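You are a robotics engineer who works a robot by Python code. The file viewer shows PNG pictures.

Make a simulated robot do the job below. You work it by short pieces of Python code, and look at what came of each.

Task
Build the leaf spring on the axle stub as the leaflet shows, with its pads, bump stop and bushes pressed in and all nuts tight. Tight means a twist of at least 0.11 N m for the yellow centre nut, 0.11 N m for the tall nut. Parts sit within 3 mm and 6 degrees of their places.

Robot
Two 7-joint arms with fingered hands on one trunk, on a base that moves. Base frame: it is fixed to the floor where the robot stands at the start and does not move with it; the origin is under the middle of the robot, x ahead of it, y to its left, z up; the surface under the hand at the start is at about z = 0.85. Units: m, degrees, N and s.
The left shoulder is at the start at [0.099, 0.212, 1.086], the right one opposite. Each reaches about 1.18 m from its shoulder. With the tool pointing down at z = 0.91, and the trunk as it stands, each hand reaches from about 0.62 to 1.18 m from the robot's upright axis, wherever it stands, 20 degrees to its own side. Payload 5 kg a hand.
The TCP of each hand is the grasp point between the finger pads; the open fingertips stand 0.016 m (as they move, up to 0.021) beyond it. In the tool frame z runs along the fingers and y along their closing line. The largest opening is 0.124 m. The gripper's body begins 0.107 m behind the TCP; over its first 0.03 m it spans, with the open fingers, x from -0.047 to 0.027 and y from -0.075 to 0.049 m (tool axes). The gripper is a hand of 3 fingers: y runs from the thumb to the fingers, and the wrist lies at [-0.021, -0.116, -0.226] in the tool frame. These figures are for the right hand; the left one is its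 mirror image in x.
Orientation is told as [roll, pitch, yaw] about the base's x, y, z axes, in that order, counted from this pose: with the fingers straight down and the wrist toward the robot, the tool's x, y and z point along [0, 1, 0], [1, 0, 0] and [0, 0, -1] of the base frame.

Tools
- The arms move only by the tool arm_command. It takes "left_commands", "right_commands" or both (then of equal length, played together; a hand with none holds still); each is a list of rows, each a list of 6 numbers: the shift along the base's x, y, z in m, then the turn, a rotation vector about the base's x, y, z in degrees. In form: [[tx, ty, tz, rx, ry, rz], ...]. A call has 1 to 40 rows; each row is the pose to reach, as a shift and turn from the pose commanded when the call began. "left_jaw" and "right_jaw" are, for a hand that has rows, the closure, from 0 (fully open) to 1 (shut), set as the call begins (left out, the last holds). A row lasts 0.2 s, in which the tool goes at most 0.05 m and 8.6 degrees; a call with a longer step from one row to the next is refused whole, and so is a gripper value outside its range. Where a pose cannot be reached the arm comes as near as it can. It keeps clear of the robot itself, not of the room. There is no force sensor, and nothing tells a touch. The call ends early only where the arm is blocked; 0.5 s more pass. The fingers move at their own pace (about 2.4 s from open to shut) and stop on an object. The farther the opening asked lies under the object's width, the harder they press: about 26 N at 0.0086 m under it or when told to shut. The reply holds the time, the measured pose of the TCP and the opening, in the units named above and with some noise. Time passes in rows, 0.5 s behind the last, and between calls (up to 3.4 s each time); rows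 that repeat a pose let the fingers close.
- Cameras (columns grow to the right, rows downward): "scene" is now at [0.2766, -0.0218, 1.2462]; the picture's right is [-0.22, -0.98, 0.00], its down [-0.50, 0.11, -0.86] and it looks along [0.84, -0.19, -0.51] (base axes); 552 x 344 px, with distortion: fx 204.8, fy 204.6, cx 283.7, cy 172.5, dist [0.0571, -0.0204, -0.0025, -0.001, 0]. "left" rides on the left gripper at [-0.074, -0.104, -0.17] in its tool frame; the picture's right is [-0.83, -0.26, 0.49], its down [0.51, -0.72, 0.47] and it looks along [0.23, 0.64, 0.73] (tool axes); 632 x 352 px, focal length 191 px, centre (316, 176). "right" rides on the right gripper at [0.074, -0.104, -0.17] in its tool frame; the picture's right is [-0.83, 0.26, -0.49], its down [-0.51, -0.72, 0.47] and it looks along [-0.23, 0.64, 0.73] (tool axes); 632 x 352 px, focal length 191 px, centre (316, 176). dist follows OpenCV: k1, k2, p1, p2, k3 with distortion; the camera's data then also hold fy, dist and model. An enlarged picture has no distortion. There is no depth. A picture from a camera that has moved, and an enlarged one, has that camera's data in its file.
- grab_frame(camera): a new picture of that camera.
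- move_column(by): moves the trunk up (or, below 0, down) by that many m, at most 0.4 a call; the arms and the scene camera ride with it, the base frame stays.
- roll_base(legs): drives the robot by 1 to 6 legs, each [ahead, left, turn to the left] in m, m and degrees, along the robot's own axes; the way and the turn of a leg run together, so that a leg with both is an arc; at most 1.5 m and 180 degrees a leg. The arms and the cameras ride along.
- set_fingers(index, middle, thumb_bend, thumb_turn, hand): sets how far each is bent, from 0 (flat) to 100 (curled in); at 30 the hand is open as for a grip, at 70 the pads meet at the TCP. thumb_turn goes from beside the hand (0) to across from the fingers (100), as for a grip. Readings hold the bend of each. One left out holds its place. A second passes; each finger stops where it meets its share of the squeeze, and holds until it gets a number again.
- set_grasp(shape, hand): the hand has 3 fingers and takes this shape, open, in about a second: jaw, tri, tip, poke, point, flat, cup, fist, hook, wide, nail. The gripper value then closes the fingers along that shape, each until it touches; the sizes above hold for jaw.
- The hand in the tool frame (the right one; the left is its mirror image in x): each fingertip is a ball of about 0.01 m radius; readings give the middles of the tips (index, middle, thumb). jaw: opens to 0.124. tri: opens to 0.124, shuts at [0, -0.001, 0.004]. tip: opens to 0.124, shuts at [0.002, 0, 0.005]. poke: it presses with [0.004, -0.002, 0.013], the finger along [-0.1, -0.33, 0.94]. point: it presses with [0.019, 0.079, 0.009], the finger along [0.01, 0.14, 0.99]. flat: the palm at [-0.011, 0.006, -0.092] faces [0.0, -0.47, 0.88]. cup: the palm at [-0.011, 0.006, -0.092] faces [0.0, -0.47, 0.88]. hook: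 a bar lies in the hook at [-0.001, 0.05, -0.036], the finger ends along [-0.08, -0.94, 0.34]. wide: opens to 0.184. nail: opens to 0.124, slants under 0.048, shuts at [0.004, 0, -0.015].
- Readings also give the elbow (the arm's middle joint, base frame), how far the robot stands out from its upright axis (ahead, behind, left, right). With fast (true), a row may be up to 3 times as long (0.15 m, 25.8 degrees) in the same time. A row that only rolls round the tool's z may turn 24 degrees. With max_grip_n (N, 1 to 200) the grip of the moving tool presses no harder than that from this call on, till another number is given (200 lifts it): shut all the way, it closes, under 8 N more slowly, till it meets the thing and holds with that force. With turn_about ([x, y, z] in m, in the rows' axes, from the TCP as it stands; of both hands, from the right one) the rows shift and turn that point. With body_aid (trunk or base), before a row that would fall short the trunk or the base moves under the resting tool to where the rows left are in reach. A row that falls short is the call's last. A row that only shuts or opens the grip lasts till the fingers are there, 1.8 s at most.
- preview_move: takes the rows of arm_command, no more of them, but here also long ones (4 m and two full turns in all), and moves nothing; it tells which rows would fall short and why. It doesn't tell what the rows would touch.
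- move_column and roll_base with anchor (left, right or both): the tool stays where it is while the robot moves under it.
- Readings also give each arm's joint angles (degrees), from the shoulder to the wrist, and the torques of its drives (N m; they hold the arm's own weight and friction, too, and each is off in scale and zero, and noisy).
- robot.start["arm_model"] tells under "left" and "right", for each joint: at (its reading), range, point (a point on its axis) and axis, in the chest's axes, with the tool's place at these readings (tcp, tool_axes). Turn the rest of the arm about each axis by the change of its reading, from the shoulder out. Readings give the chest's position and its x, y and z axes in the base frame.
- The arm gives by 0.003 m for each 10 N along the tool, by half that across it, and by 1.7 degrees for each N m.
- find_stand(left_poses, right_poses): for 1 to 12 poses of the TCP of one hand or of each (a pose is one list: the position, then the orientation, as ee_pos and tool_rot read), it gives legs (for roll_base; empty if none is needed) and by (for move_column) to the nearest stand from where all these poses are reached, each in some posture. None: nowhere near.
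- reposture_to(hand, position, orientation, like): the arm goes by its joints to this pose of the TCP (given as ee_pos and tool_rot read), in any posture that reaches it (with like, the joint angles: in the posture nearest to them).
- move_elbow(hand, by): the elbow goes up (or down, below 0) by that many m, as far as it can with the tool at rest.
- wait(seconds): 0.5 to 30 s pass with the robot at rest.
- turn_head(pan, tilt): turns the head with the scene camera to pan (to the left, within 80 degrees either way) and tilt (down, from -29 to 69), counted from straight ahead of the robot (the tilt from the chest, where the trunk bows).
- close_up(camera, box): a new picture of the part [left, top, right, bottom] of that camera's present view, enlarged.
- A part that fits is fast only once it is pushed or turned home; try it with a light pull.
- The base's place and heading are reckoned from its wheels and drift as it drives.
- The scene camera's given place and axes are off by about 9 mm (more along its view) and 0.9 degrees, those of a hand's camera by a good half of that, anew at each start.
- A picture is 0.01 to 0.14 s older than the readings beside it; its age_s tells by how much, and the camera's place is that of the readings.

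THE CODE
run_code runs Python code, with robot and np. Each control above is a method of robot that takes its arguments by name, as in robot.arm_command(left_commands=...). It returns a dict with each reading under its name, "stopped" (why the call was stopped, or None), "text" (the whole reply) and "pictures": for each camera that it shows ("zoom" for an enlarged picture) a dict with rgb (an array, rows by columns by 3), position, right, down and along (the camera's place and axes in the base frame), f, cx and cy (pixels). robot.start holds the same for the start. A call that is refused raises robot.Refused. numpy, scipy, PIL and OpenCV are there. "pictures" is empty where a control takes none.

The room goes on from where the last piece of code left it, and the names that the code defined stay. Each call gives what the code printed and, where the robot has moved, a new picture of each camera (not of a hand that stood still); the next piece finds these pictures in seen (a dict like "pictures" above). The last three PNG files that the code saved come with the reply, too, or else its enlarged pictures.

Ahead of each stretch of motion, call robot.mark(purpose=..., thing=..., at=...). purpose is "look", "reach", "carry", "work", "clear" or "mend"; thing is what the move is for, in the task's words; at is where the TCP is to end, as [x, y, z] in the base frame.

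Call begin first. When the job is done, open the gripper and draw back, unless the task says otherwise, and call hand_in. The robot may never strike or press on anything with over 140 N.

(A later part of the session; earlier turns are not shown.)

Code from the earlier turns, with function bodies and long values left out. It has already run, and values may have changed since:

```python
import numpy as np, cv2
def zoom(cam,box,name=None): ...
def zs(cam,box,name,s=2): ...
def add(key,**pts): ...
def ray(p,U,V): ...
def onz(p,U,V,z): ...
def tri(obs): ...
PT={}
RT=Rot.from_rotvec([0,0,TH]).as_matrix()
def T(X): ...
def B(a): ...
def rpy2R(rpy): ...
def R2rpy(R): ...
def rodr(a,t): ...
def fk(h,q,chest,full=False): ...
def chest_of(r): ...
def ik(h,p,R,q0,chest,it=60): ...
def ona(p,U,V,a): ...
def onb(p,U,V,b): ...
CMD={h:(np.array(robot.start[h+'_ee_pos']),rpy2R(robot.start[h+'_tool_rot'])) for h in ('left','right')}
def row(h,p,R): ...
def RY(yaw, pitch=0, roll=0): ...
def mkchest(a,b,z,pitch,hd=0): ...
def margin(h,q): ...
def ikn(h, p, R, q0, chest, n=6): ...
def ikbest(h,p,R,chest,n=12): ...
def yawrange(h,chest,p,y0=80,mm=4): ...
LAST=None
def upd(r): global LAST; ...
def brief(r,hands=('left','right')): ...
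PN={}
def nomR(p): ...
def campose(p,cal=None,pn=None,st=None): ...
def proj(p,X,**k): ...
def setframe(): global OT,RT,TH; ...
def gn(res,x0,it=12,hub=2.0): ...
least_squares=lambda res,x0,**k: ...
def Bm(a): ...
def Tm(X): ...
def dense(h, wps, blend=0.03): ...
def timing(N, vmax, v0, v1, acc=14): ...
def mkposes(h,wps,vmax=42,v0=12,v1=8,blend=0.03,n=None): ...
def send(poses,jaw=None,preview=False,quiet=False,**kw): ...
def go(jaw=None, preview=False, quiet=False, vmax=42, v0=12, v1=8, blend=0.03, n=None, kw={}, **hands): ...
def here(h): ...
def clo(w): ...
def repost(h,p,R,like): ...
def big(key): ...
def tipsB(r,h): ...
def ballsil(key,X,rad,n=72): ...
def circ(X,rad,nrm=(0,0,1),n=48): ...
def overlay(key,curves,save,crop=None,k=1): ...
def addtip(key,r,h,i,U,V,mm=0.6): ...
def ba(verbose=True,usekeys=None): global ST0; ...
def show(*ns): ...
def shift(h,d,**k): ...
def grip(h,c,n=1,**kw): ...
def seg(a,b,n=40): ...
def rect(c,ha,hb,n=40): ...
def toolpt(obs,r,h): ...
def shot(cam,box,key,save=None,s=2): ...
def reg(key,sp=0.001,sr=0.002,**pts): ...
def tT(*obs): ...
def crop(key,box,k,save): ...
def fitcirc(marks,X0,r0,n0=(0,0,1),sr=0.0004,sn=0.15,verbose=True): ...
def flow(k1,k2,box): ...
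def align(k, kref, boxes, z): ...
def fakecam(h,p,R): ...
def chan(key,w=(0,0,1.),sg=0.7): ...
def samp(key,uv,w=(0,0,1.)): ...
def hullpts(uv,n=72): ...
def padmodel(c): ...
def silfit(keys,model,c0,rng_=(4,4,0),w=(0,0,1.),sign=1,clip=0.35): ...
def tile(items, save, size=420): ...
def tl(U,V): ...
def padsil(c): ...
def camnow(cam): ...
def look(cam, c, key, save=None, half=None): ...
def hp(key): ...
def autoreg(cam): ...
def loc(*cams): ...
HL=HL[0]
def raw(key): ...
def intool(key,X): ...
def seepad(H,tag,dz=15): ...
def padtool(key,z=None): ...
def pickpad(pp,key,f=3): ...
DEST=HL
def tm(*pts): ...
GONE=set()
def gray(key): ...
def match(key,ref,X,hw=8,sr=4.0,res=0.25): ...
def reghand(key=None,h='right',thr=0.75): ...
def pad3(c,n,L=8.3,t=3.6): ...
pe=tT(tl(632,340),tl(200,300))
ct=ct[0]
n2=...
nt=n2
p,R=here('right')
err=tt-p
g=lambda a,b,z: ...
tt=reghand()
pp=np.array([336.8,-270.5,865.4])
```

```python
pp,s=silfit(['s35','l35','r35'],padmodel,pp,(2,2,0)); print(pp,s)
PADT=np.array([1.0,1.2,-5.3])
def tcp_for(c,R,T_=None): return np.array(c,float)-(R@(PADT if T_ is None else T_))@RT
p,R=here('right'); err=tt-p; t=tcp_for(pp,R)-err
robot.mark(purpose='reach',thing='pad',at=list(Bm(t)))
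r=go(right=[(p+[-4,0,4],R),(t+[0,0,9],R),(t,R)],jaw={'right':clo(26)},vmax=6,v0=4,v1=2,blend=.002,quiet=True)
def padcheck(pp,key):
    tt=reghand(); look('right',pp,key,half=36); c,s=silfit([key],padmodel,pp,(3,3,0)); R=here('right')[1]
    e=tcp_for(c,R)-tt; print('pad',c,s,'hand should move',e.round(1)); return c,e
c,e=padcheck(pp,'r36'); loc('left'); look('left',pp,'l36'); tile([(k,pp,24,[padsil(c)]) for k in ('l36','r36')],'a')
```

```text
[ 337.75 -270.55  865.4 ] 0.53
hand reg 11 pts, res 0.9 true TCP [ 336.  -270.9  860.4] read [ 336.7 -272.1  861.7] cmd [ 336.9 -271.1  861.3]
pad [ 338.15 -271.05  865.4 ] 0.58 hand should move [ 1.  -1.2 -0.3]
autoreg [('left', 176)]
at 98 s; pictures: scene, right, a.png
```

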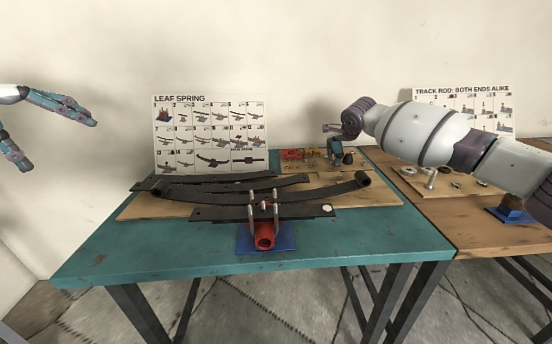

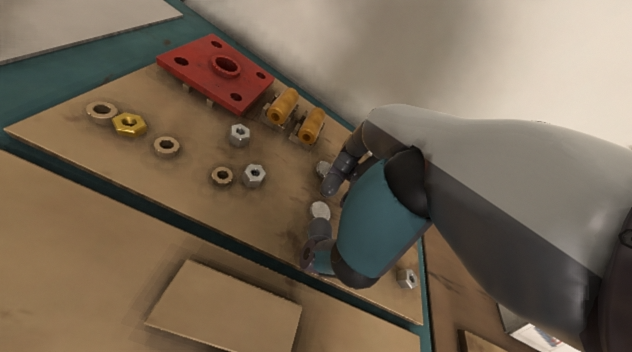

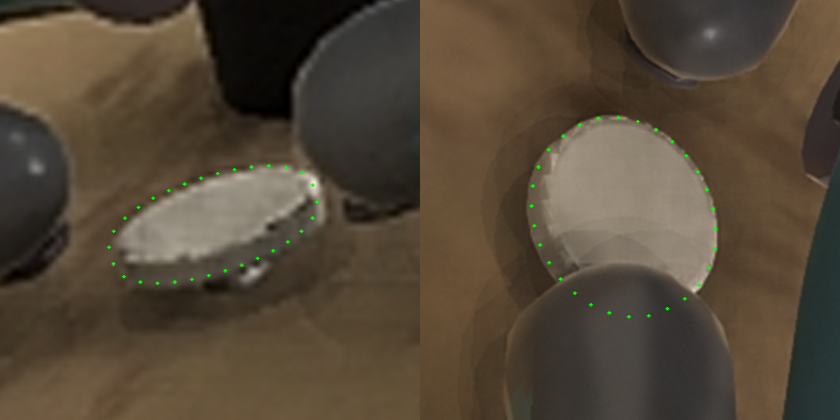

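```python
def pinchlift(key,d,f=4):
    shift('right',d,quiet=True,jaw={'right':1.0},kw=dict(max_grip_n=f),n=7)
    c1=padtool(key+'b')
    robot.mark(purpose='carry',thing='pad',at=list(Bm(DEST)))
    shift('right',[0,0,12],vmax=5,v0=3,v1=5,quiet=True)
    c2=padtool(key+'c'); loc('left'); look('left',c2,key+'l')
    tile([(key+'b',c1,20,[]),(key+'c',c2,20,[]),(key+'l',c2,20,[])],'a'); brief(LAST,['right'])
pinchlift('r37',[0,-0.6,-0.3])
```

```text
r37b pad in tool [ 0.06  0.76 -4.6 ] 0.49 width 0.0139
r37c pad in tool [ 0.2   0.05 -4.6 ] 0.42 width 0.0138
autoreg [('left', 176)]
clock 101.0 stopped None
right T [ 337.2 -270.9  872.4] rpy [ 0.   0.  -0.2] w 0.0138 nail bend [73.0, 98.0, 50.0, 100.0] 
   tips [[0.0051, 0.0166, -0.0137], [-0.0134, -0.0045, -0.0661], [0.0026, -0.0191, -0.016]] 
   q [120.7, 38.8, -79.3, 73.9, 62.2, -65.4, 37.5] tau [44.78, 1.97, 15.91, 1.12, -0.54, 0.98, 0.08] elbow [-0.164 -0.506  1.056]
at 101 s; pictures: scene, right, a.png
```

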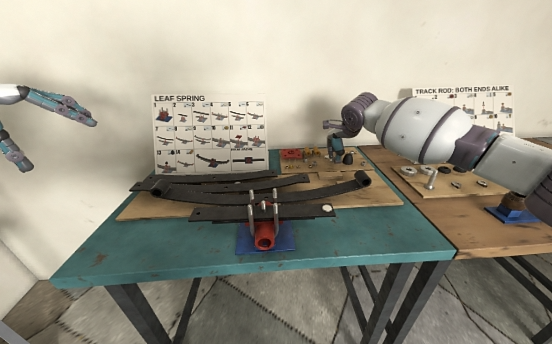

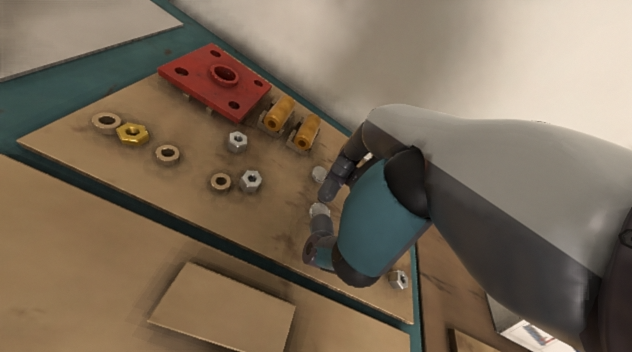

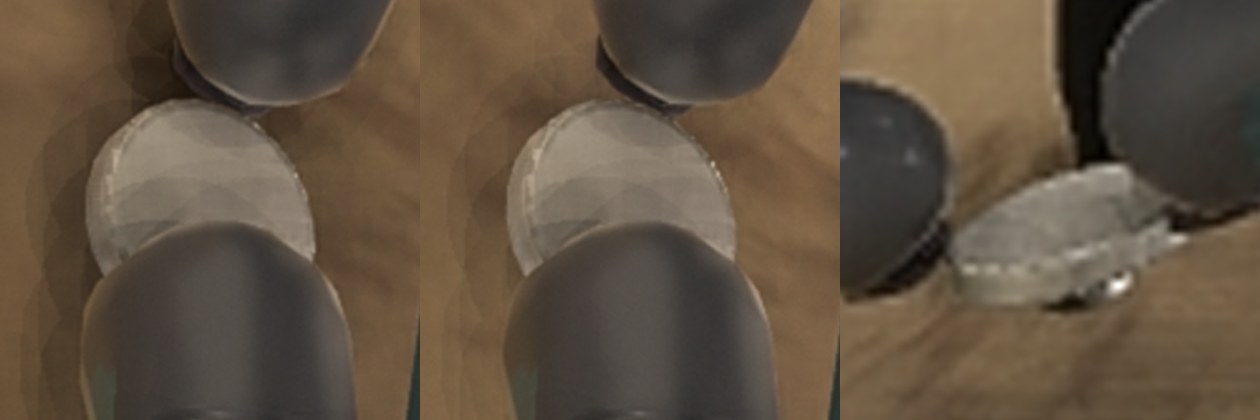

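```python
def carrypad(H,tag,dz=14,via=True):
    t=H+[0,0,dz]-[0.0,2.0,4.6]; p,R=here('right'); zc=max(975,H[2]+40)
    w=[([p[0]-25,p[1],zc-20],R),([110,t[1]-np.sign(t[1]-p[1])*30,zc+8],R),([t[0],t[1],zc-10],R),(t,R)]
    r=go(right=w,vmax=38,v0=10,v1=4,blend=0.025,quiet=True); brief(r,['right'])
    return seepad(H,tag,dz)
def seepad(H,tag,dz=15):
    loc('scene','left'); c=H+[0,0,dz]
    look('scene',c,'s'+tag); look('left',c,'l'+tag); c0=padtool('r'+tag)
    c,s=silfit(['s'+tag,'l'+tag,'r'+tag],padmodel,c,(4,4,3)); print('pad',c,s,'minus hole',(c-H).round(1))
    tile([(k+tag,(c+H)/2,26,[padsil(c),circ(Bm(H),.0044,n=12)]) for k in 'slr'],'a'); return c
c=carrypad(HL,'38')
```

```text
clock 105.6 stopped None
right T [  4.7 154.  932.8] rpy [ 0.   0.  -0.2] w 0.014 nail bend [73.0, 98.0, 50.0, 100.0] 
   tips [[0.0051, 0.0166, -0.0137], [-0.0133, -0.0039, -0.0674], [0.0034, -0.0194, -0.0161]] 
   q [128.0, 12.6, -82.7, 111.4, 57.2, -100.5, 92.8] tau [36.98, -0.07, 16.68, -1.71, -1.17, -0.19, 0.07] elbow [-0.08  -0.308  1.107]
autoreg [('scene', 45), ('left', 123)]
r38 pad in tool [ 2.4   1.19 -4.6 ] 0.46 width 0.014
pad [  5.8  156.15 937.65] 0.53 minus hole [ 0.5  1.8 13.9]
at 106 s; pictures: scene, right, a.png
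```

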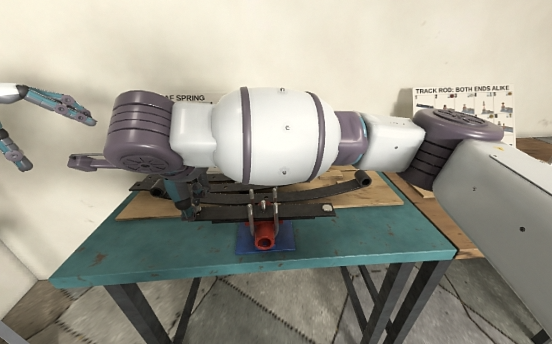

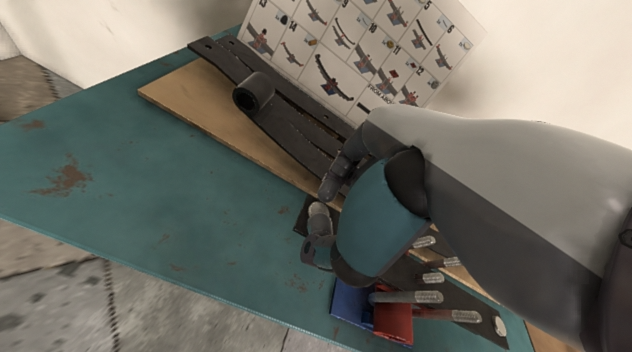

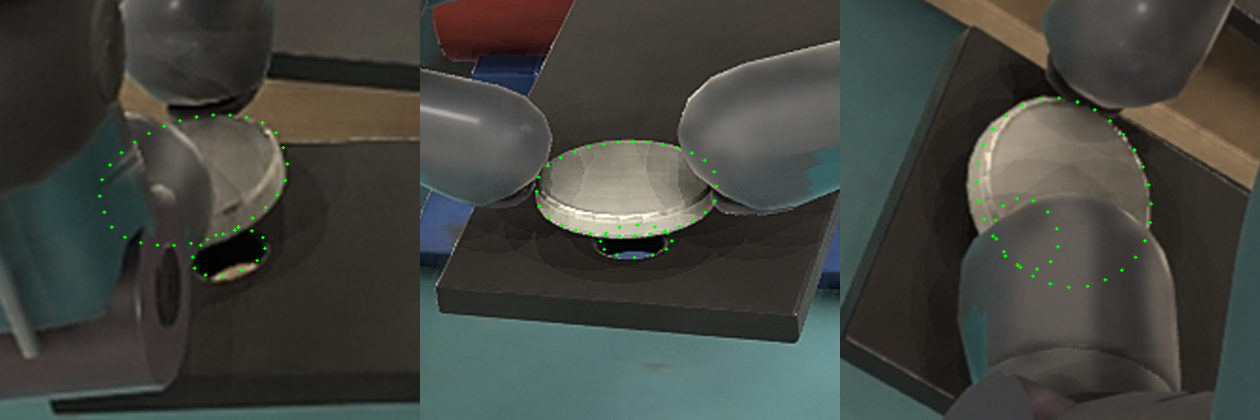

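```python
p,R=here('right')
r=go(right=[(p+[0,-2.4,-3],R),(p+[0,-2.4,-8.3],R)],vmax=3,v0=3,v1=2,blend=0.001)
HL=HL+[.4,-.3,0]; c=seepad(HL,'39',6)
```

```text
clock 106.9 stopped None
right T [  6.3 151.  927.5] rpy [ 0.   0.  -0.2] w 0.0136 nail bend [73.0, 98.0, 50.0, 100.0] 
   tips [[0.0051, 0.0166, -0.0137], [-0.0133, -0.0039, -0.0674], [0.003, -0.0196, -0.0157]] 
   q [128.0, 13.2, -83.4, 111.8, 57.0, -99.8, 93.1] tau [33.92, 0.7, 15.23, -1.4, -1.17, -0.39, 0.05] elbow [-0.082 -0.309  1.102]
autoreg [('scene', 34), ('left', 126)]
r39 pad in tool [-0.4   0.11 -4.6 ] 0.5 width 0.0136
pad [  5.6  151.55 932.75] 0.47 minus hole [-0.1 -2.4  9. ]
at 107 s; pictures: scene, right, a.png
```

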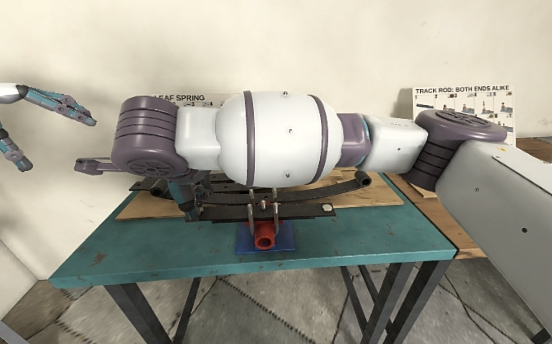

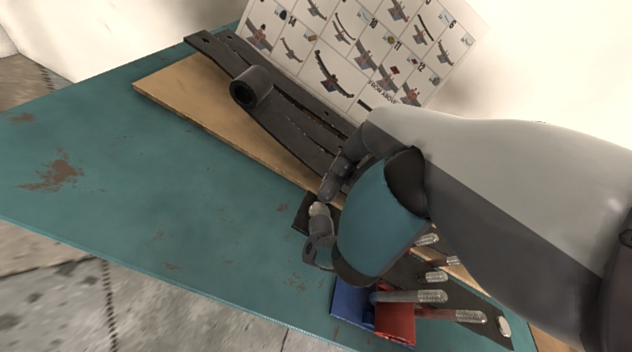

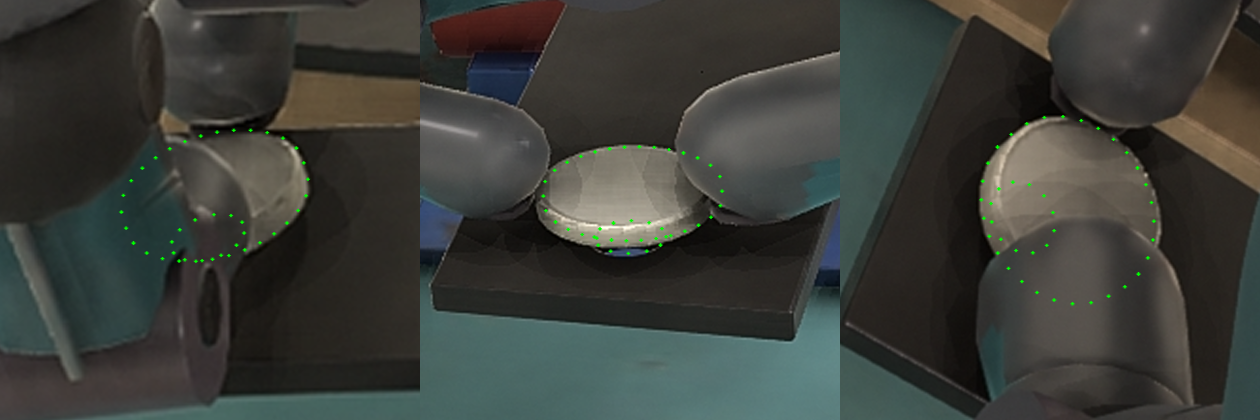

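```python
c,n=fitcirc(tm((550,195),(560,208),(590,219),(630,223),(670,217),(697,203),(560,165),(600,149),(640,146),(675,152),(230,131),(265,131),(290,145),(298,170),(287,200),(262,222),(1000,160),(1015,132),(1045,117),(1080,120),(1125,150),(1155,200),(1160,240),(997,200),(1003,235)),c,10.2,sn=0.3)
print('peg',(c-n*8.3).round(1),'hole',HL,'leaf corners',tT(tl(432,283),tl(972,15)),tT(tl(795,313),tl(846,322)))
```

```text
circle [  5.4 151.6 932.6] r 10.7 normal [-0.012 -0.017  1.   ] max res mm 0.84
peg [  5.5 151.7 924.3] hole [  5.7 154.  923.7] leaf corners (array([ 28.7, 168.4, 922.8]), [0.36, 0.36]) (array([-15.7, 169.5, 922.5]), [0.07, 0.07])
at 107 s; pictures: none, as the robot has not moved
```

```python
r=shift('right',[0.2,1.8,0.5],vmax=1,v0=1,v1=1)
c=seepad(HL,'40',6)
```

```text
clock 107.3 stopped None
right T [  7.  152.3 927.2] rpy [ 0.   0.  -0.2] w 0.0136 nail bend [73.0, 98.0, 50.0, 100.0] 
   tips [[0.0051, 0.0166, -0.0137], [-0.0133, -0.0039, -0.0674], [0.003, -0.0196, -0.0157]] 
   q [128.0, 13.1, -83.5, 111.7, 57.0, -99.8, 93.1] tau [36.71, 0.2, 14.77, -1.51, -1.08, -0.13, 0.12] elbow [-0.083 -0.309  1.106]
autoreg [('scene', 38), ('left', 120)]
r40 pad in tool [ 0.05 -0.25 -4.6 ] 0.39 width 0.0136
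pad [  6.6  152.85 931.4 ] 0.44 minus hole [ 0.9 -1.2  7.7]
at 107 s; pictures: scene, a.png
```

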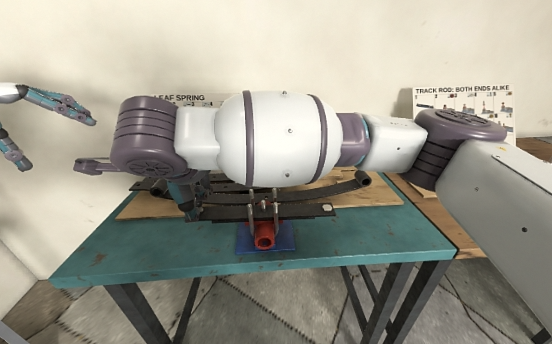

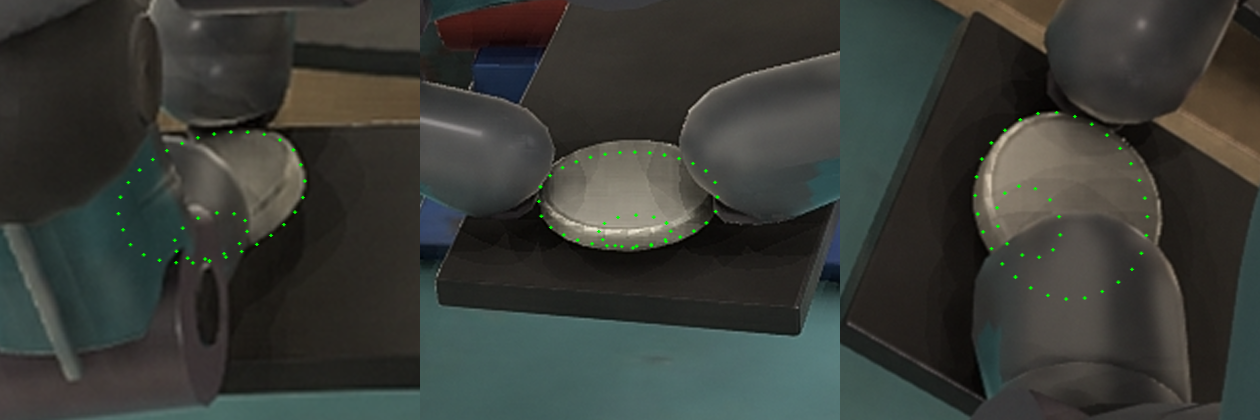

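```python
c,n=fitcirc(tm((552,200),(565,215),(595,227),(630,229),(670,222),(697,205),(560,162),(595,145),(640,140),(680,150),(992,185),(997,150),(1020,122),(1055,112),(1095,122),(1135,155),(1158,200),(1160,240),(995,215),(1005,240),(230,129),(262,127),(287,140),(294,165),(283,195),(258,218)),c,10.2,sn=0.3,sr=0.0001)
print('peg',(c-n*8.3).round(1),'hole',HL,'leaf corners',tT(tl(438,278),tl(974,12)),tT(tl(800,308),tl(847,322)))
M=tm((552,200),(565,215),(595,227),(630,229),(670,222),(697,205),(560,162),(595,145),(640,140),(680,150),(230,129),(262,127),(287,140),(294,165),(283,195),(258,218))
c2,n2=fitcirc(M,c,10.2,sn=0.3,sr=0.0001); print('peg',(c2-n2*8.3).round(1))
print(Tm(onz(*tl(438,278),.9237)),Tm(onz(*tl(800,308),.9237)))
```

```text
circle [  6.2 152.5 931.9] r 10.6 normal [-0.036  0.085  0.996] max res mm 0.83
peg [  6.5 151.8 923.7] hole [  5.7 154.  923.7] leaf corners (array([ 28.3, 169.4, 923.7]), [0.16, 0.16]) (array([-15.8, 170.5, 923.3]), [0.04, 0.04])
circle [  6.5 151.9 931.5] r 10.1 normal [-0.057  0.137  0.989] max res mm 0.51
peg [  6.9 150.7 923.3]
[ 28.4364 169.2198 923.7   ] [-15.861 171.062 923.7  ]
at 107 s; pictures: none, as the robot has not moved
```

```python
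p,R=here('right')
r=go(right=[(p+[0,0.3,2.8],R),(p+[-0.7,2.7,2.8],R)],vmax=2.5,v0=2.5,v1=2,blend=0.001,quiet=True)
loc('scene','left'); look('scene',c,'s41'); look('left',c,'l41')
c,s=silfit(['s41','l41'],padmodel,c+[-.7,2.7,2],(3,3,3)); print(c,s)
tile([(k,(c+HL)/2,22,[circ(Bm(HL),.0044,n=12)]) for k in ('s41','l41')],'a',600)
```

```text
autoreg [('scene', 40), ('left', 125)]
[  6.04 156.68 933.05] 0.46
at 108 s; pictures: scene, right, a.png
```

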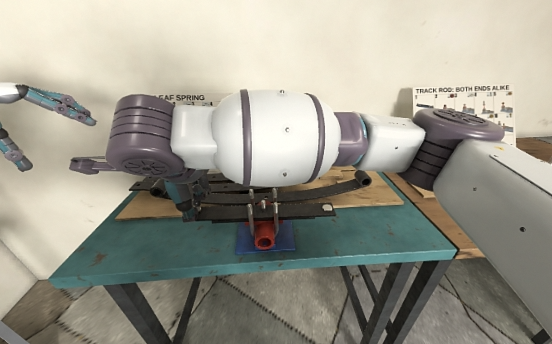

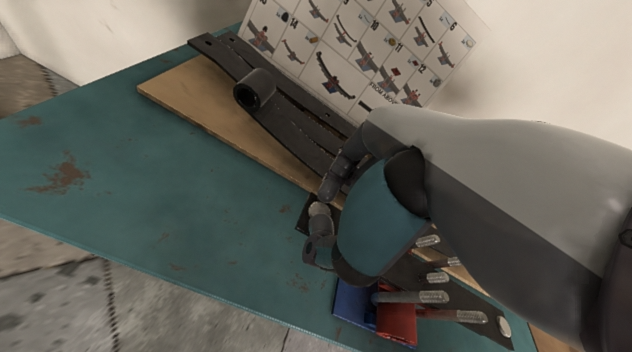

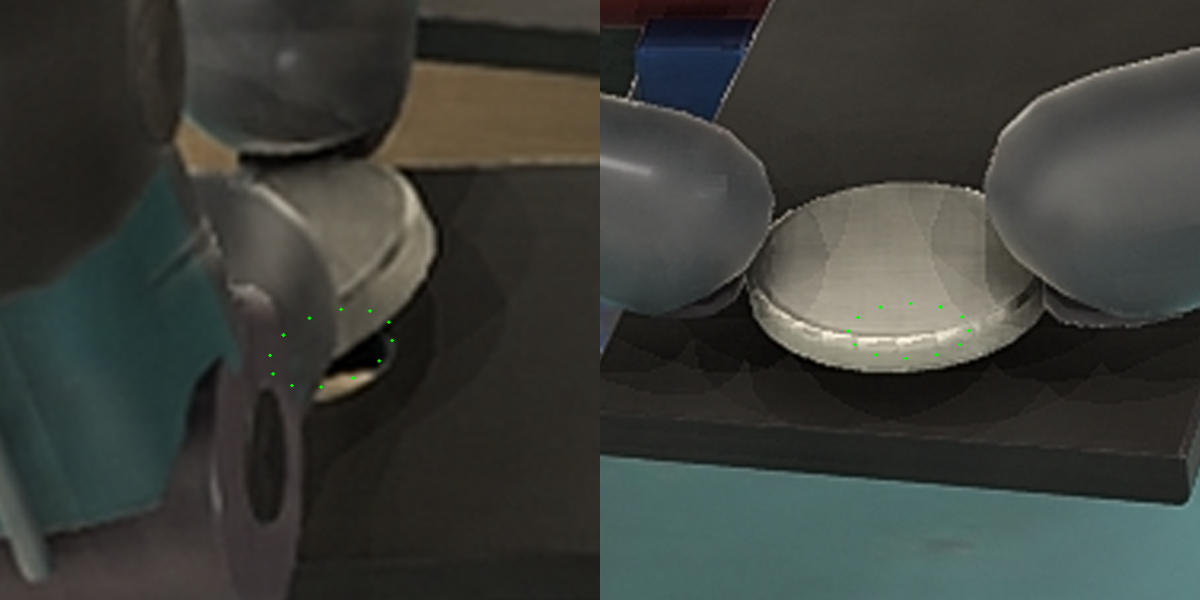

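```python
c,n=fitcirc(tm((765,275),(790,310),(840,329),(900,335),(960,328),(1010,305),(1030,275),(790,215),(840,189),(900,181),(960,188),(340,158),(385,168),(405,200),(400,230),(375,265),(340,293),(290,166)),c,10.1,sn=0.3,sr=0.0001)
print('peg',(c-n*8.3).round(1))
print('corner',Tm(onz(*tl(1187,455),.9237)),onb(*tl(1187,455),.1705)*1000,'hole',Tm(onz(*tl(333,360),.9237)),ona(*tl(333,360),.0058)*1000)
print([np.round(PN[k]*1000,1) for k in PN if k.startswith('scene@10')]); brief(LAST,['right'])
look('scene',[0,150,925],'s41w','a',half=40)
```

```text
circle [  5.6 155.9 933.8] r 10.0 normal [-0.011  0.19   0.982] max res mm 0.35
peg [  5.7 154.3 925.6]
corner [-15.821  170.3968 923.7   ] [-15.8348 170.5    923.7826] hole [  4.3067 153.4873 923.7   ] [  5.8    154.1708 922.4204]
[array([ 1.6, -0.4, -0.1, -0.5,  1.8,  0.4]), array([ 1.5, -0.6,  0.5,  0.2,  2.1,  0.3]), array([ 1.5, -0.5,  0.1,  0.1,  1.9,  0.2]), array([ 1.5, -0.4,  0. , -0.2,  2. ,  0.2])]
clock 108.4 stopped None
right T [  4.8 154.4 928.4] rpy [ 0.   0.  -0.2] w 0.0136 nail bend [73.0, 98.0, 50.0, 100.0] 
   tips [[0.0051, 0.0166, -0.0137], [-0.0133, -0.0039, -0.0674], [0.003, -0.0196, -0.0157]] 
   q [128.1, 12.6, -83.3, 111.4, 57.1, -100.0, 93.2] tau [36.93, 0.07, 16.82, -1.99, -1.29, -0.1, 0.08] elbow [-0.082 -0.305  1.105]
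at 108 s; pictures: a.png
```

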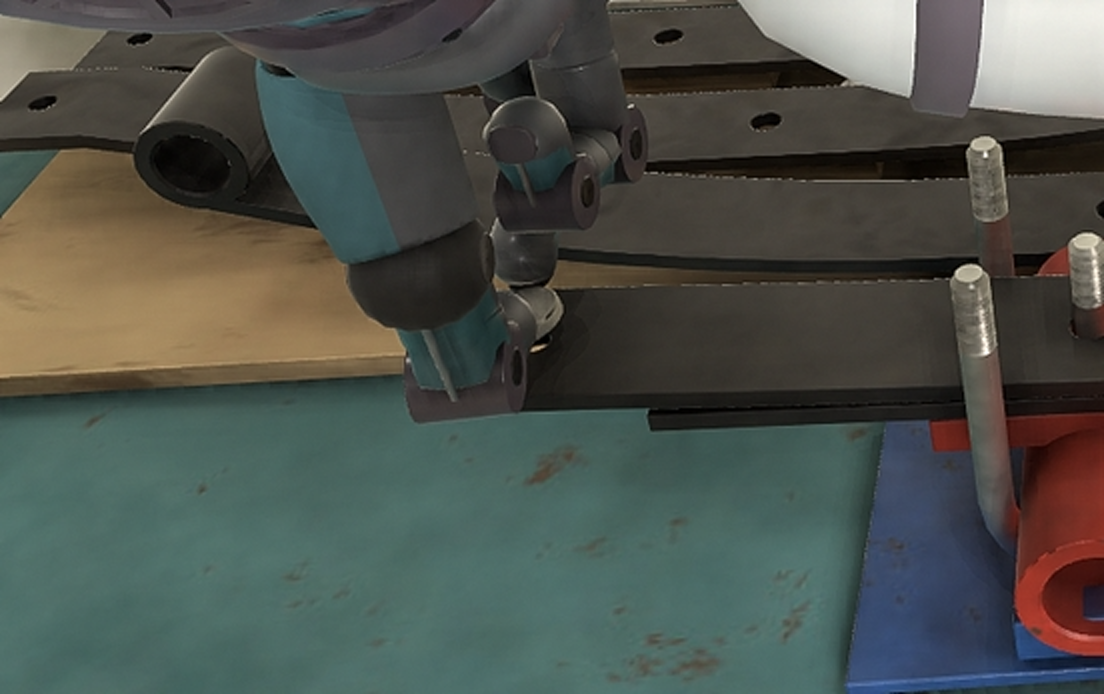

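```python
p,R=here('right')
r=go(right=[(p+[0,-0.2,-3],R),(p+[0,-1.3,-6],R)],vmax=1.5,v0=1.5,v1=1.5,blend=0.001)
loc('scene','left'); look('scene',c,'s42'); look('left',c,'l42')
c,s=silfit(['s42','l42'],padmodel,c+[0,-1.3,-6],(3,3,3)); print(c,s)
tile([(k,(c+HL)/2,22,[padsil(HL+[0,0,4.2])]) for k in ('s42','l42')],'a',600)
```

```text
clock 109.6 stopped None
right T [  4.1 152.9 922.7] rpy [ 0.   0.  -0.2] w 0.0135 nail bend [73.0, 98.0, 50.0, 100.0] 
   tips [[0.0051, 0.0166, -0.0137], [-0.0133, -0.0039, -0.0674], [0.003, -0.0196, -0.0157]] 
   q [127.7, 12.8, -83.5, 111.8, 56.7, -99.9, 93.4] tau [36.59, 0.46, 16.53, -1.31, -1.27, -0.01, 0.11] elbow [-0.079 -0.306  1.102]
autoreg [('scene', 33), ('left', 128)]
[  5.43 154.52 928.69] 0.6
at 110 s; pictures: scene, right, a.png
```

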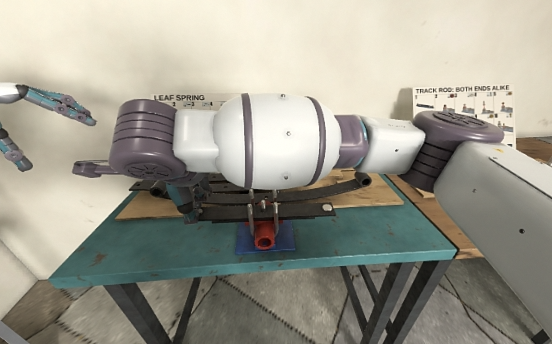

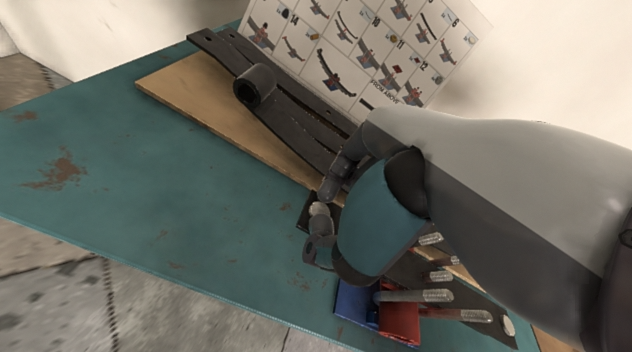

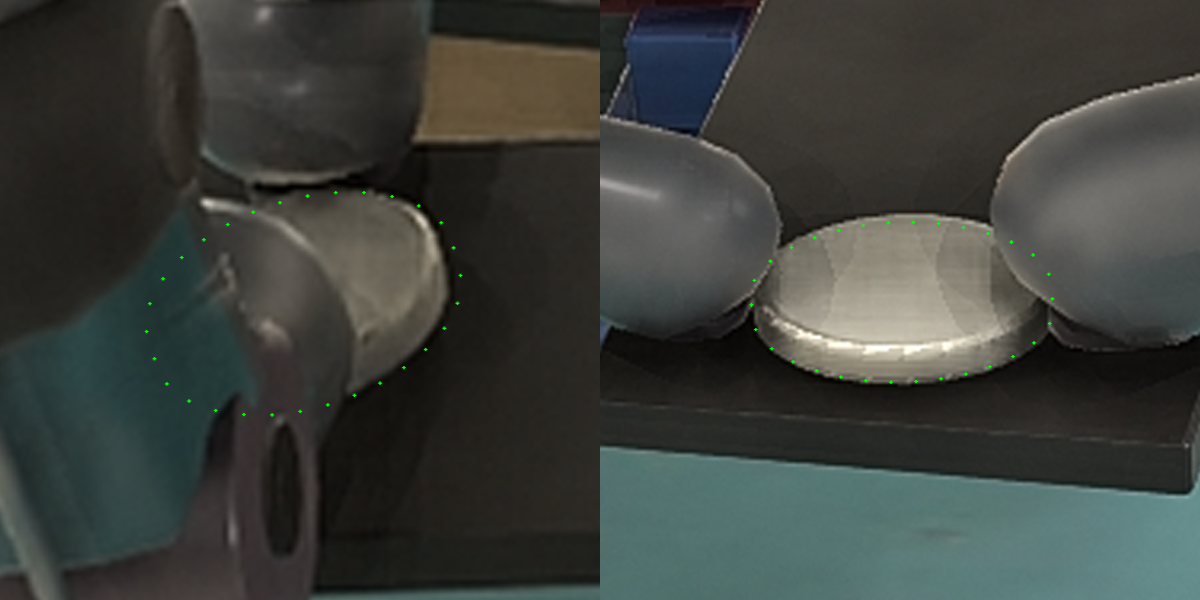

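```python
robot.mark(purpose='work',thing='pad: press home',at=list(CMD['right'][0]-[0,0,.004]))
r=shift('right',[0.3,-0.4,-4],vmax=1.5,v0=1.5,v1=1.2)
loc('scene','left'); look('scene',c,'s43'); look('left',c,'l43')
robot.mark(purpose='work',thing='pad: light pull',at=list(CMD['right'][0]+[0,0,.007]))
r=shift('right',[0,0,6],vmax=2,v0=2,v1=2)
loc('scene','left'); look('scene',c,'s44'); look('left',c,'l44')
tile([(k,(c+HL)/2,22,[padsil(HL+[0,0,4.2])]) for k in ('s43','l43')],'a',500)
tile([(k,(c+HL)/2,22,[padsil(HL+[0,0,4.2])]) for k in ('s44','l44')],'b',500)
```

```text
clock 110.6 stopped None
right T [  4.9 152.6 921.6] rpy [ 0.1 -0.  -0.2] w 0.014 nail bend [73.0, 98.0, 50.0, 100.0] 
   tips [[0.0051, 0.0166, -0.0137], [-0.0133, -0.0039, -0.0674], [0.0017, -0.0201, -0.0157]] 
   q [127.5, 12.9, -83.6, 111.9, 56.4, -99.8, 93.5] tau [33.94, 0.8, 14.58, -1.55, -0.45, -0.33, 0.07] elbow [-0.081 -0.309  1.098]
autoreg [('scene', 31), ('left', 122)]
clock 111.6 stopped None
right T [  4.4 153.1 923.5] rpy [ 0.   0.  -0.2] w 0.0132 nail bend [73.0, 98.0, 50.0, 100.0] 
   tips [[0.0051, 0.0166, -0.0137], [-0.0133, -0.0039, -0.0674], [0.0031, -0.0192, -0.0161]] 
   q [127.6, 12.9, -83.3, 111.9, 56.7, -100.1, 93.3] tau [38.29, 0.52, 17.69, -1.7, -1.45, 0.07, 0.05] elbow [-0.082 -0.308  1.102]
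autoreg [('scene', 31), ('left', 126)]
at 112 s; pictures: scene, a.png, b.png
```

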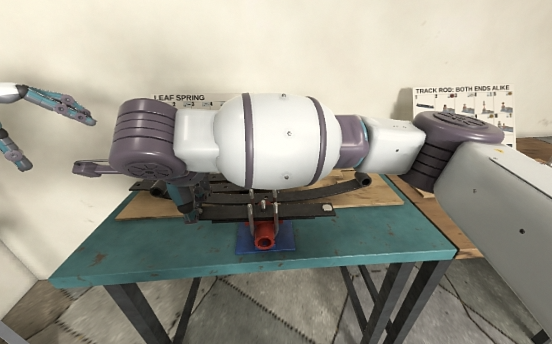

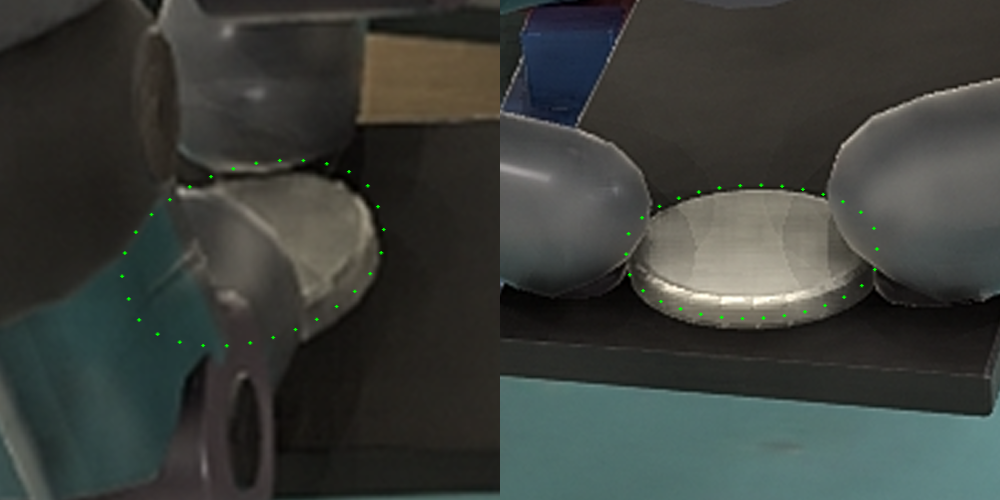

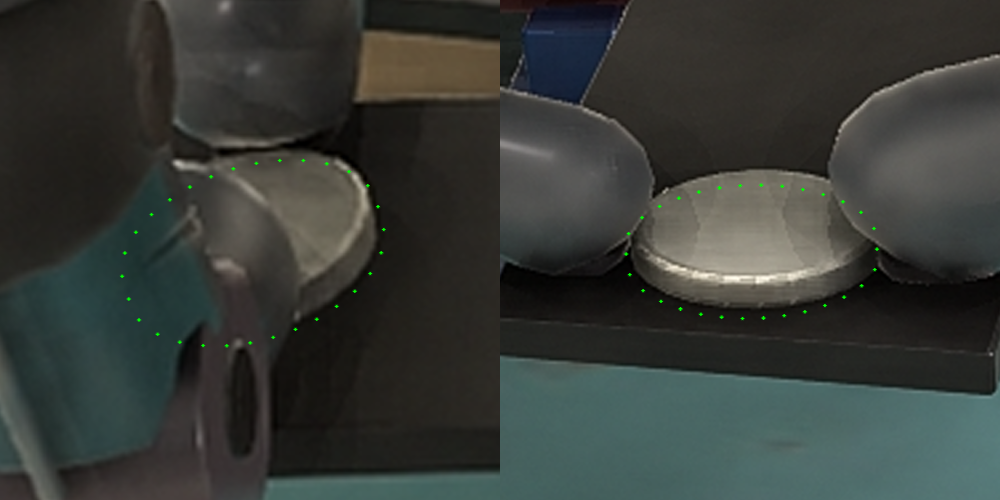

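```python
import inspect
print(here('right'))
print({k:np.round(v,1) for k,v in PT.items()})
```

```text
(array([  5.1, 152.7, 924.1]), array([[ 0.3876,  0.9218,  0.    ],
       [ 0.9218, -0.3876,  0.    ],
       [ 0.    ,  0.    , -1.    ]]))
{'BDfr': array([ 0.6, -0.4,  0.9]), 'BPbr': array([ 0.7, -0.1,  0.9]), 'BPfl': array([0.6, 0.1, 0.9]), 'CB': array([0.7, 0. , 1. ]), 'HBL': array([ 1.1, -0.3,  0.9]), 'HBR': array([ 1. , -0.3,  0.9]), 'HFL': array([ 1. , -0.2,  0.9]), 'HFR': array([ 1. , -0.3,  0.9]), 'L1bl': array([ 0.8, -0.2,  0.9]), 'L1br': array([ 0.7, -0.4,  0.9]), 'L1c': array([ 0.7, -0.3,  0.9]), 'L1fl': array([ 0.7, -0.2,  0.9]), 'L1fr': array([ 0.6, -0.4,  0.9]), 'L2a': array([ 0.9, -0.2,  0.9]), 'L2b': array([ 0.7, -0.4,  0.9]), 'L2c': array([ 0.8, -0.3,  0.9]), 'L3b': array([ 0.9, -0.1,  0.9]), 'L4b': array([ 0.8, -0.2,  0.9]), 'L5c': array([ 0.8, -0. ,  0.9]), 'N1': array([ 0.9, -0.3,  0.9]), 'N2': array([ 0.9, -0.3,  0.9]), 'N3': array([ 0.9, -0.5,  0.9]), 'N4': array([ 0.8, -0.5,  0.9]), 'P1': array([ 0.9, -0.3,  0.9]), 'P2': array([ 0.9, -0.3,  0.9]), 'P3': array([ 0.9, -0.4,  0.9]), 'P4': array([ 0.9, -0.4,  0.9]), 'P5': array([ 0.9, -0.4,  0.9]), 'P6': array([ 1. , -0.5,  0.9]), 'R1': array([ 0.9, -0.2,  0.9]), 'R2': array([ 0.9, -0.2,  0.9]), 'R3': array([ 0.9, -0.3,  0.9]), 'R4': array([ 0.9, -0.5,  0.9]), 'R5': array([ 0.9, -0.5,  0.9]), 'R6': array([ 0.9, -0.5,  0.9]), 'SBL': array([0.7, 0. , 0.9]), 'SBR': array([ 0.7, -0. ,  0.9]), 'SFL': array([0.7, 0.1, 0.9]), 'SFR': array([ 0.6, -0. ,  0.9]), 'TRbr': array([ 1. , -0.6,  0.9]), 'TRfr': array([ 0.8, -0.5,  0.9]), 'UBL': array([0.7, 0. , 1. ]), 'UBR': array([ 0.7, -0. ,  1. ]), 'UFL': array([0.6, 0. , 1. ]), 'UFR': array([ 0.6, -0. ,  1. ]), 'Y': array([ 0.9, -0.2,  0.9]), 'L3c': array([1.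 , 0.1, 0.9]), 'L4c': array([0.9, 0.1, 0.9]), 'BDfl': array([0.9, 0.3, 0.9]), 'BPbl': array([0.7, 0. , 0.9]), 'BPfr': array([ 0.6, -0. ,  0.9]), 'EyeL': array([0.9, 0.2, 0.9]), 'EyeR': array([ 0.6, -0.3,  0.9]), 'L3a': array([1. , 0.3, 0.9]), 'L4a': array([1. , 0.3, 0.9]), 'hR': array([ 0.6, -0.1,  0.9]), 'cb': array([ 0.6, -0.2,  0.9]), '_l230': array([ 0.6, -0.2,  0.8]), '_l231': array([ 0.7, -0.3,  0.9]), '_l232': array([ 0.5, -0.3,  0.8]), '_s230': array([ 0.6, -0.2,  0.8]), '_s231': array([ 0.8, -0.2,  0.9]), '_s232': array([ 0.6, -0.2,  0.8])}
at 112 s; pictures: none, as the robot has not moved
```

```python
for k in ['L3c','L3a','L3b','L4c','L4a','L4b','L5c','EyeL','EyeR','CB']: print(k,Tm(PT[k]).round(1))
print(GONE)
shot('scene',[0,0,552,344],'s40','a'); shot('left',[0,0,632,352],'l40','b'); shot('right',[0,0,632,352],'r40','c')
```

```text
L3c [241.3 175.9 877.3]
L3a [241.6 379.4 887.2]
L3b [241.4 -27.6 887.5]
L4c [176.4 126.2 877.5]
L4a [176.8 379.7 900.4]
L4b [ 176.3 -127.3  900.4]
L5c [111.6  -3.4 877.3]
EyeL [ 90.7 281.3 929.7]
EyeR [  90.3 -288.3  929.8]
CB [  0.    0.  952.2]
set()
at 112 s; pictures: a.png, b.png, c.png
```

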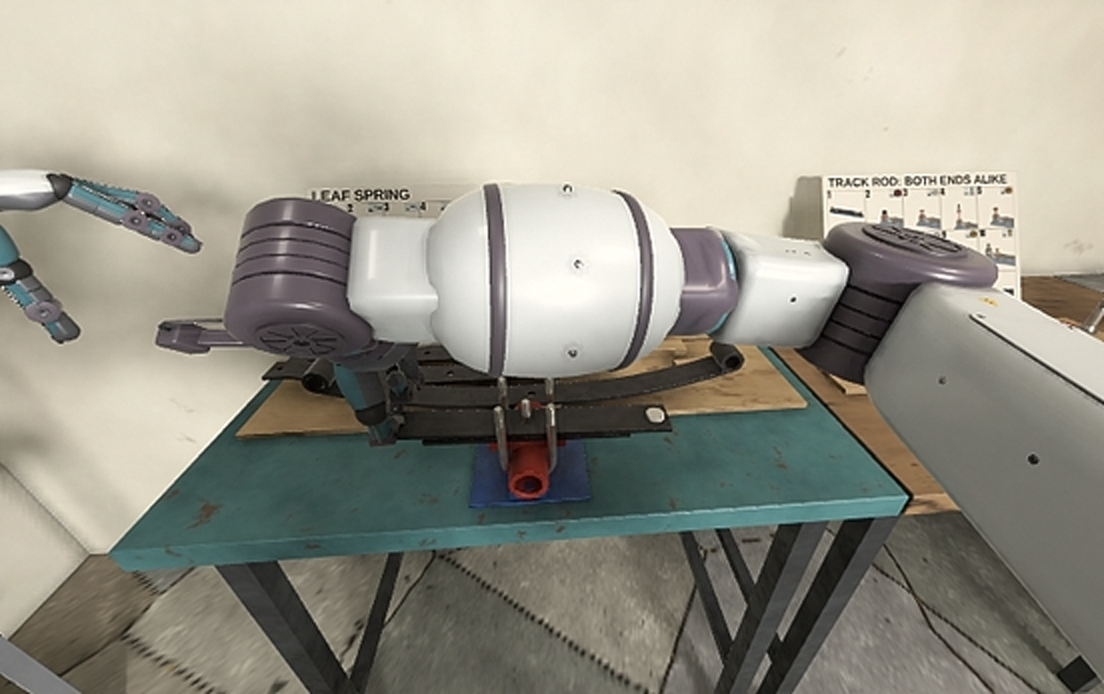

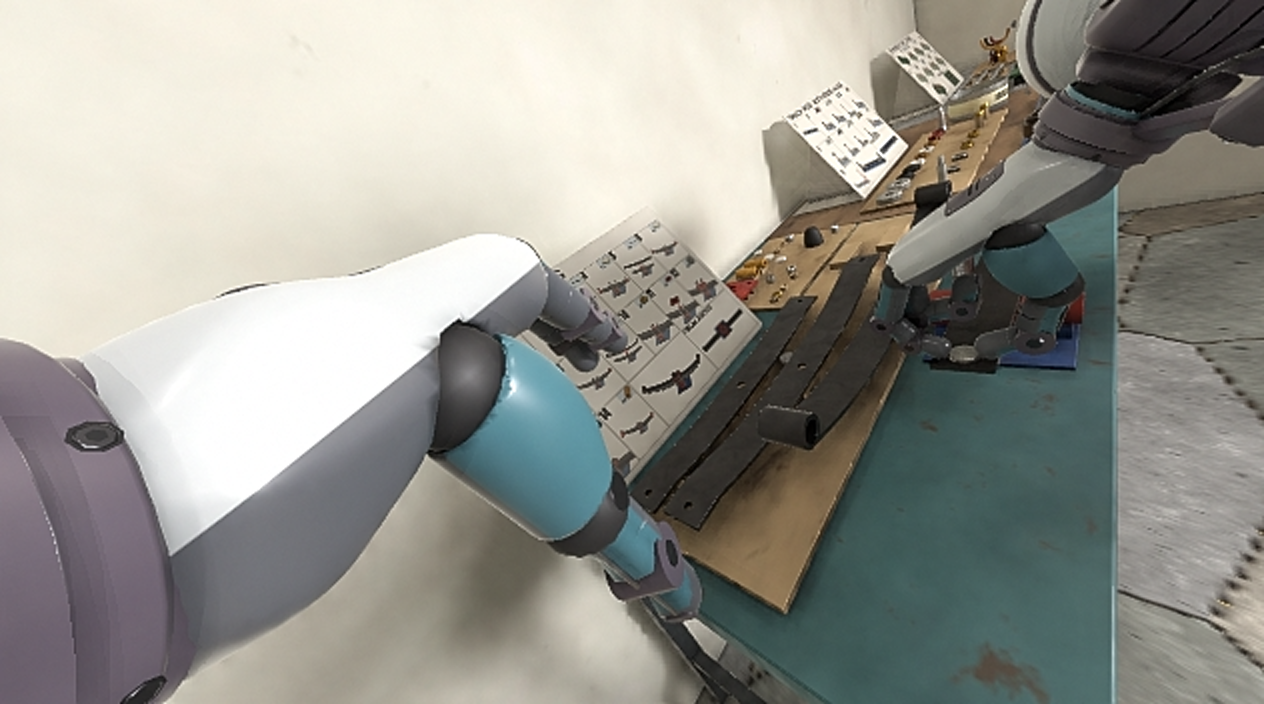

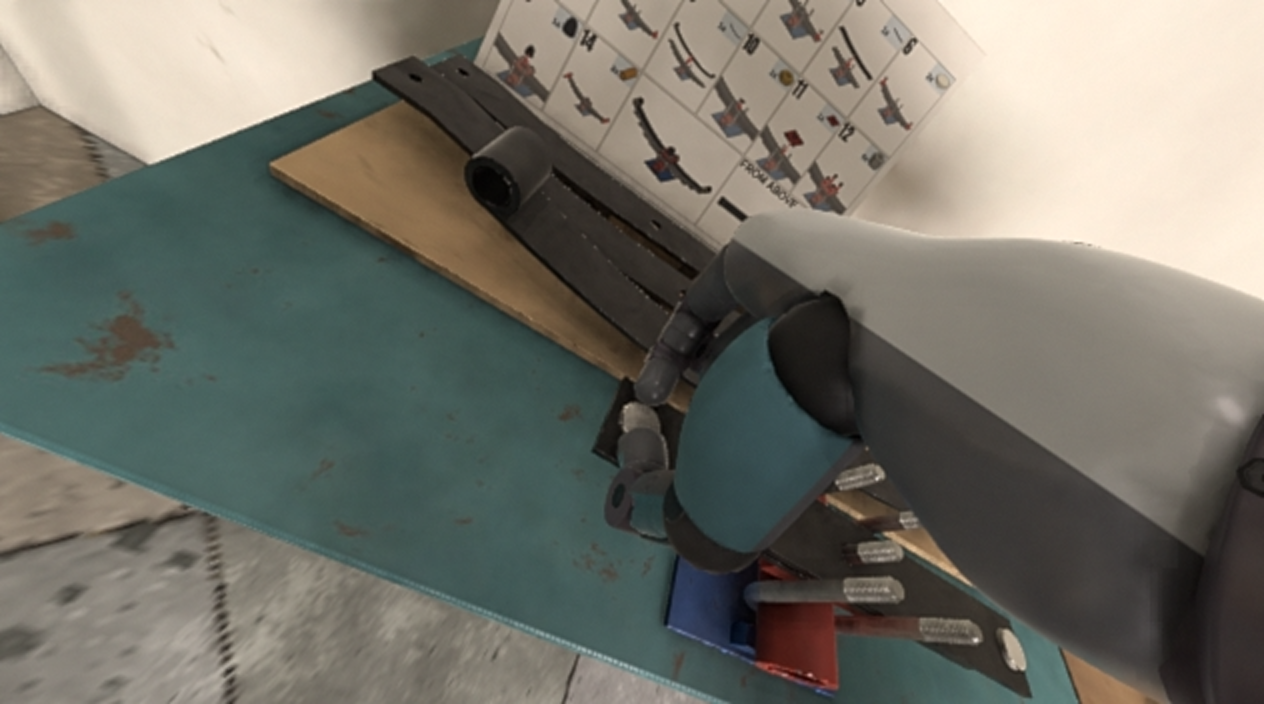

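```python
p,R=here('right')
robot.mark(purpose='clear',thing='pad',at=list(Bm([60,165,1000])))
shift('right',[0,0,-2.0],n=2,quiet=True)
grip('right',clo(30),n=2,quiet=True,max_grip_n=200)
p,R=here('right')
r=go(right=[(p+[0,0,30],R),([40,160,985],R),([120,170,1000],RY(0,-8))],vmax=40,v0=8,v1=12,jaw={'right':clo(40)})
loc('scene','left')
look('scene',[0,60,925],'s41','a',half=60); look('left',[0,100,925],'l41','b',half=45); look('right',[241,176,877],'r41','c',half=80)
```

```text
clock 115.7 stopped None
right T [ 121.2  168.8 1000.2] rpy [-0.1 -7.9 -0.2] w 0.0389 nail bend [67.0, 93.0, 50.0, 100.0] 
   tips [[0.0027, 0.0298, -0.0144], [-0.0129, -0.0048, -0.0568], [0.0032, -0.0311, -0.0161]] 
   q [135.5, 10.6, -85.6, 97.3, 54.9, -91.3, 84.3] tau [38.99, 1.36, 16.24, -3.35, -1.49, 0.1, 0.08] elbow [-0.086 -0.288  1.164]
autoreg [('scene', 63), ('left', 137)]
at 116 s; pictures: scene, right, a.png, b.png, c.png
```

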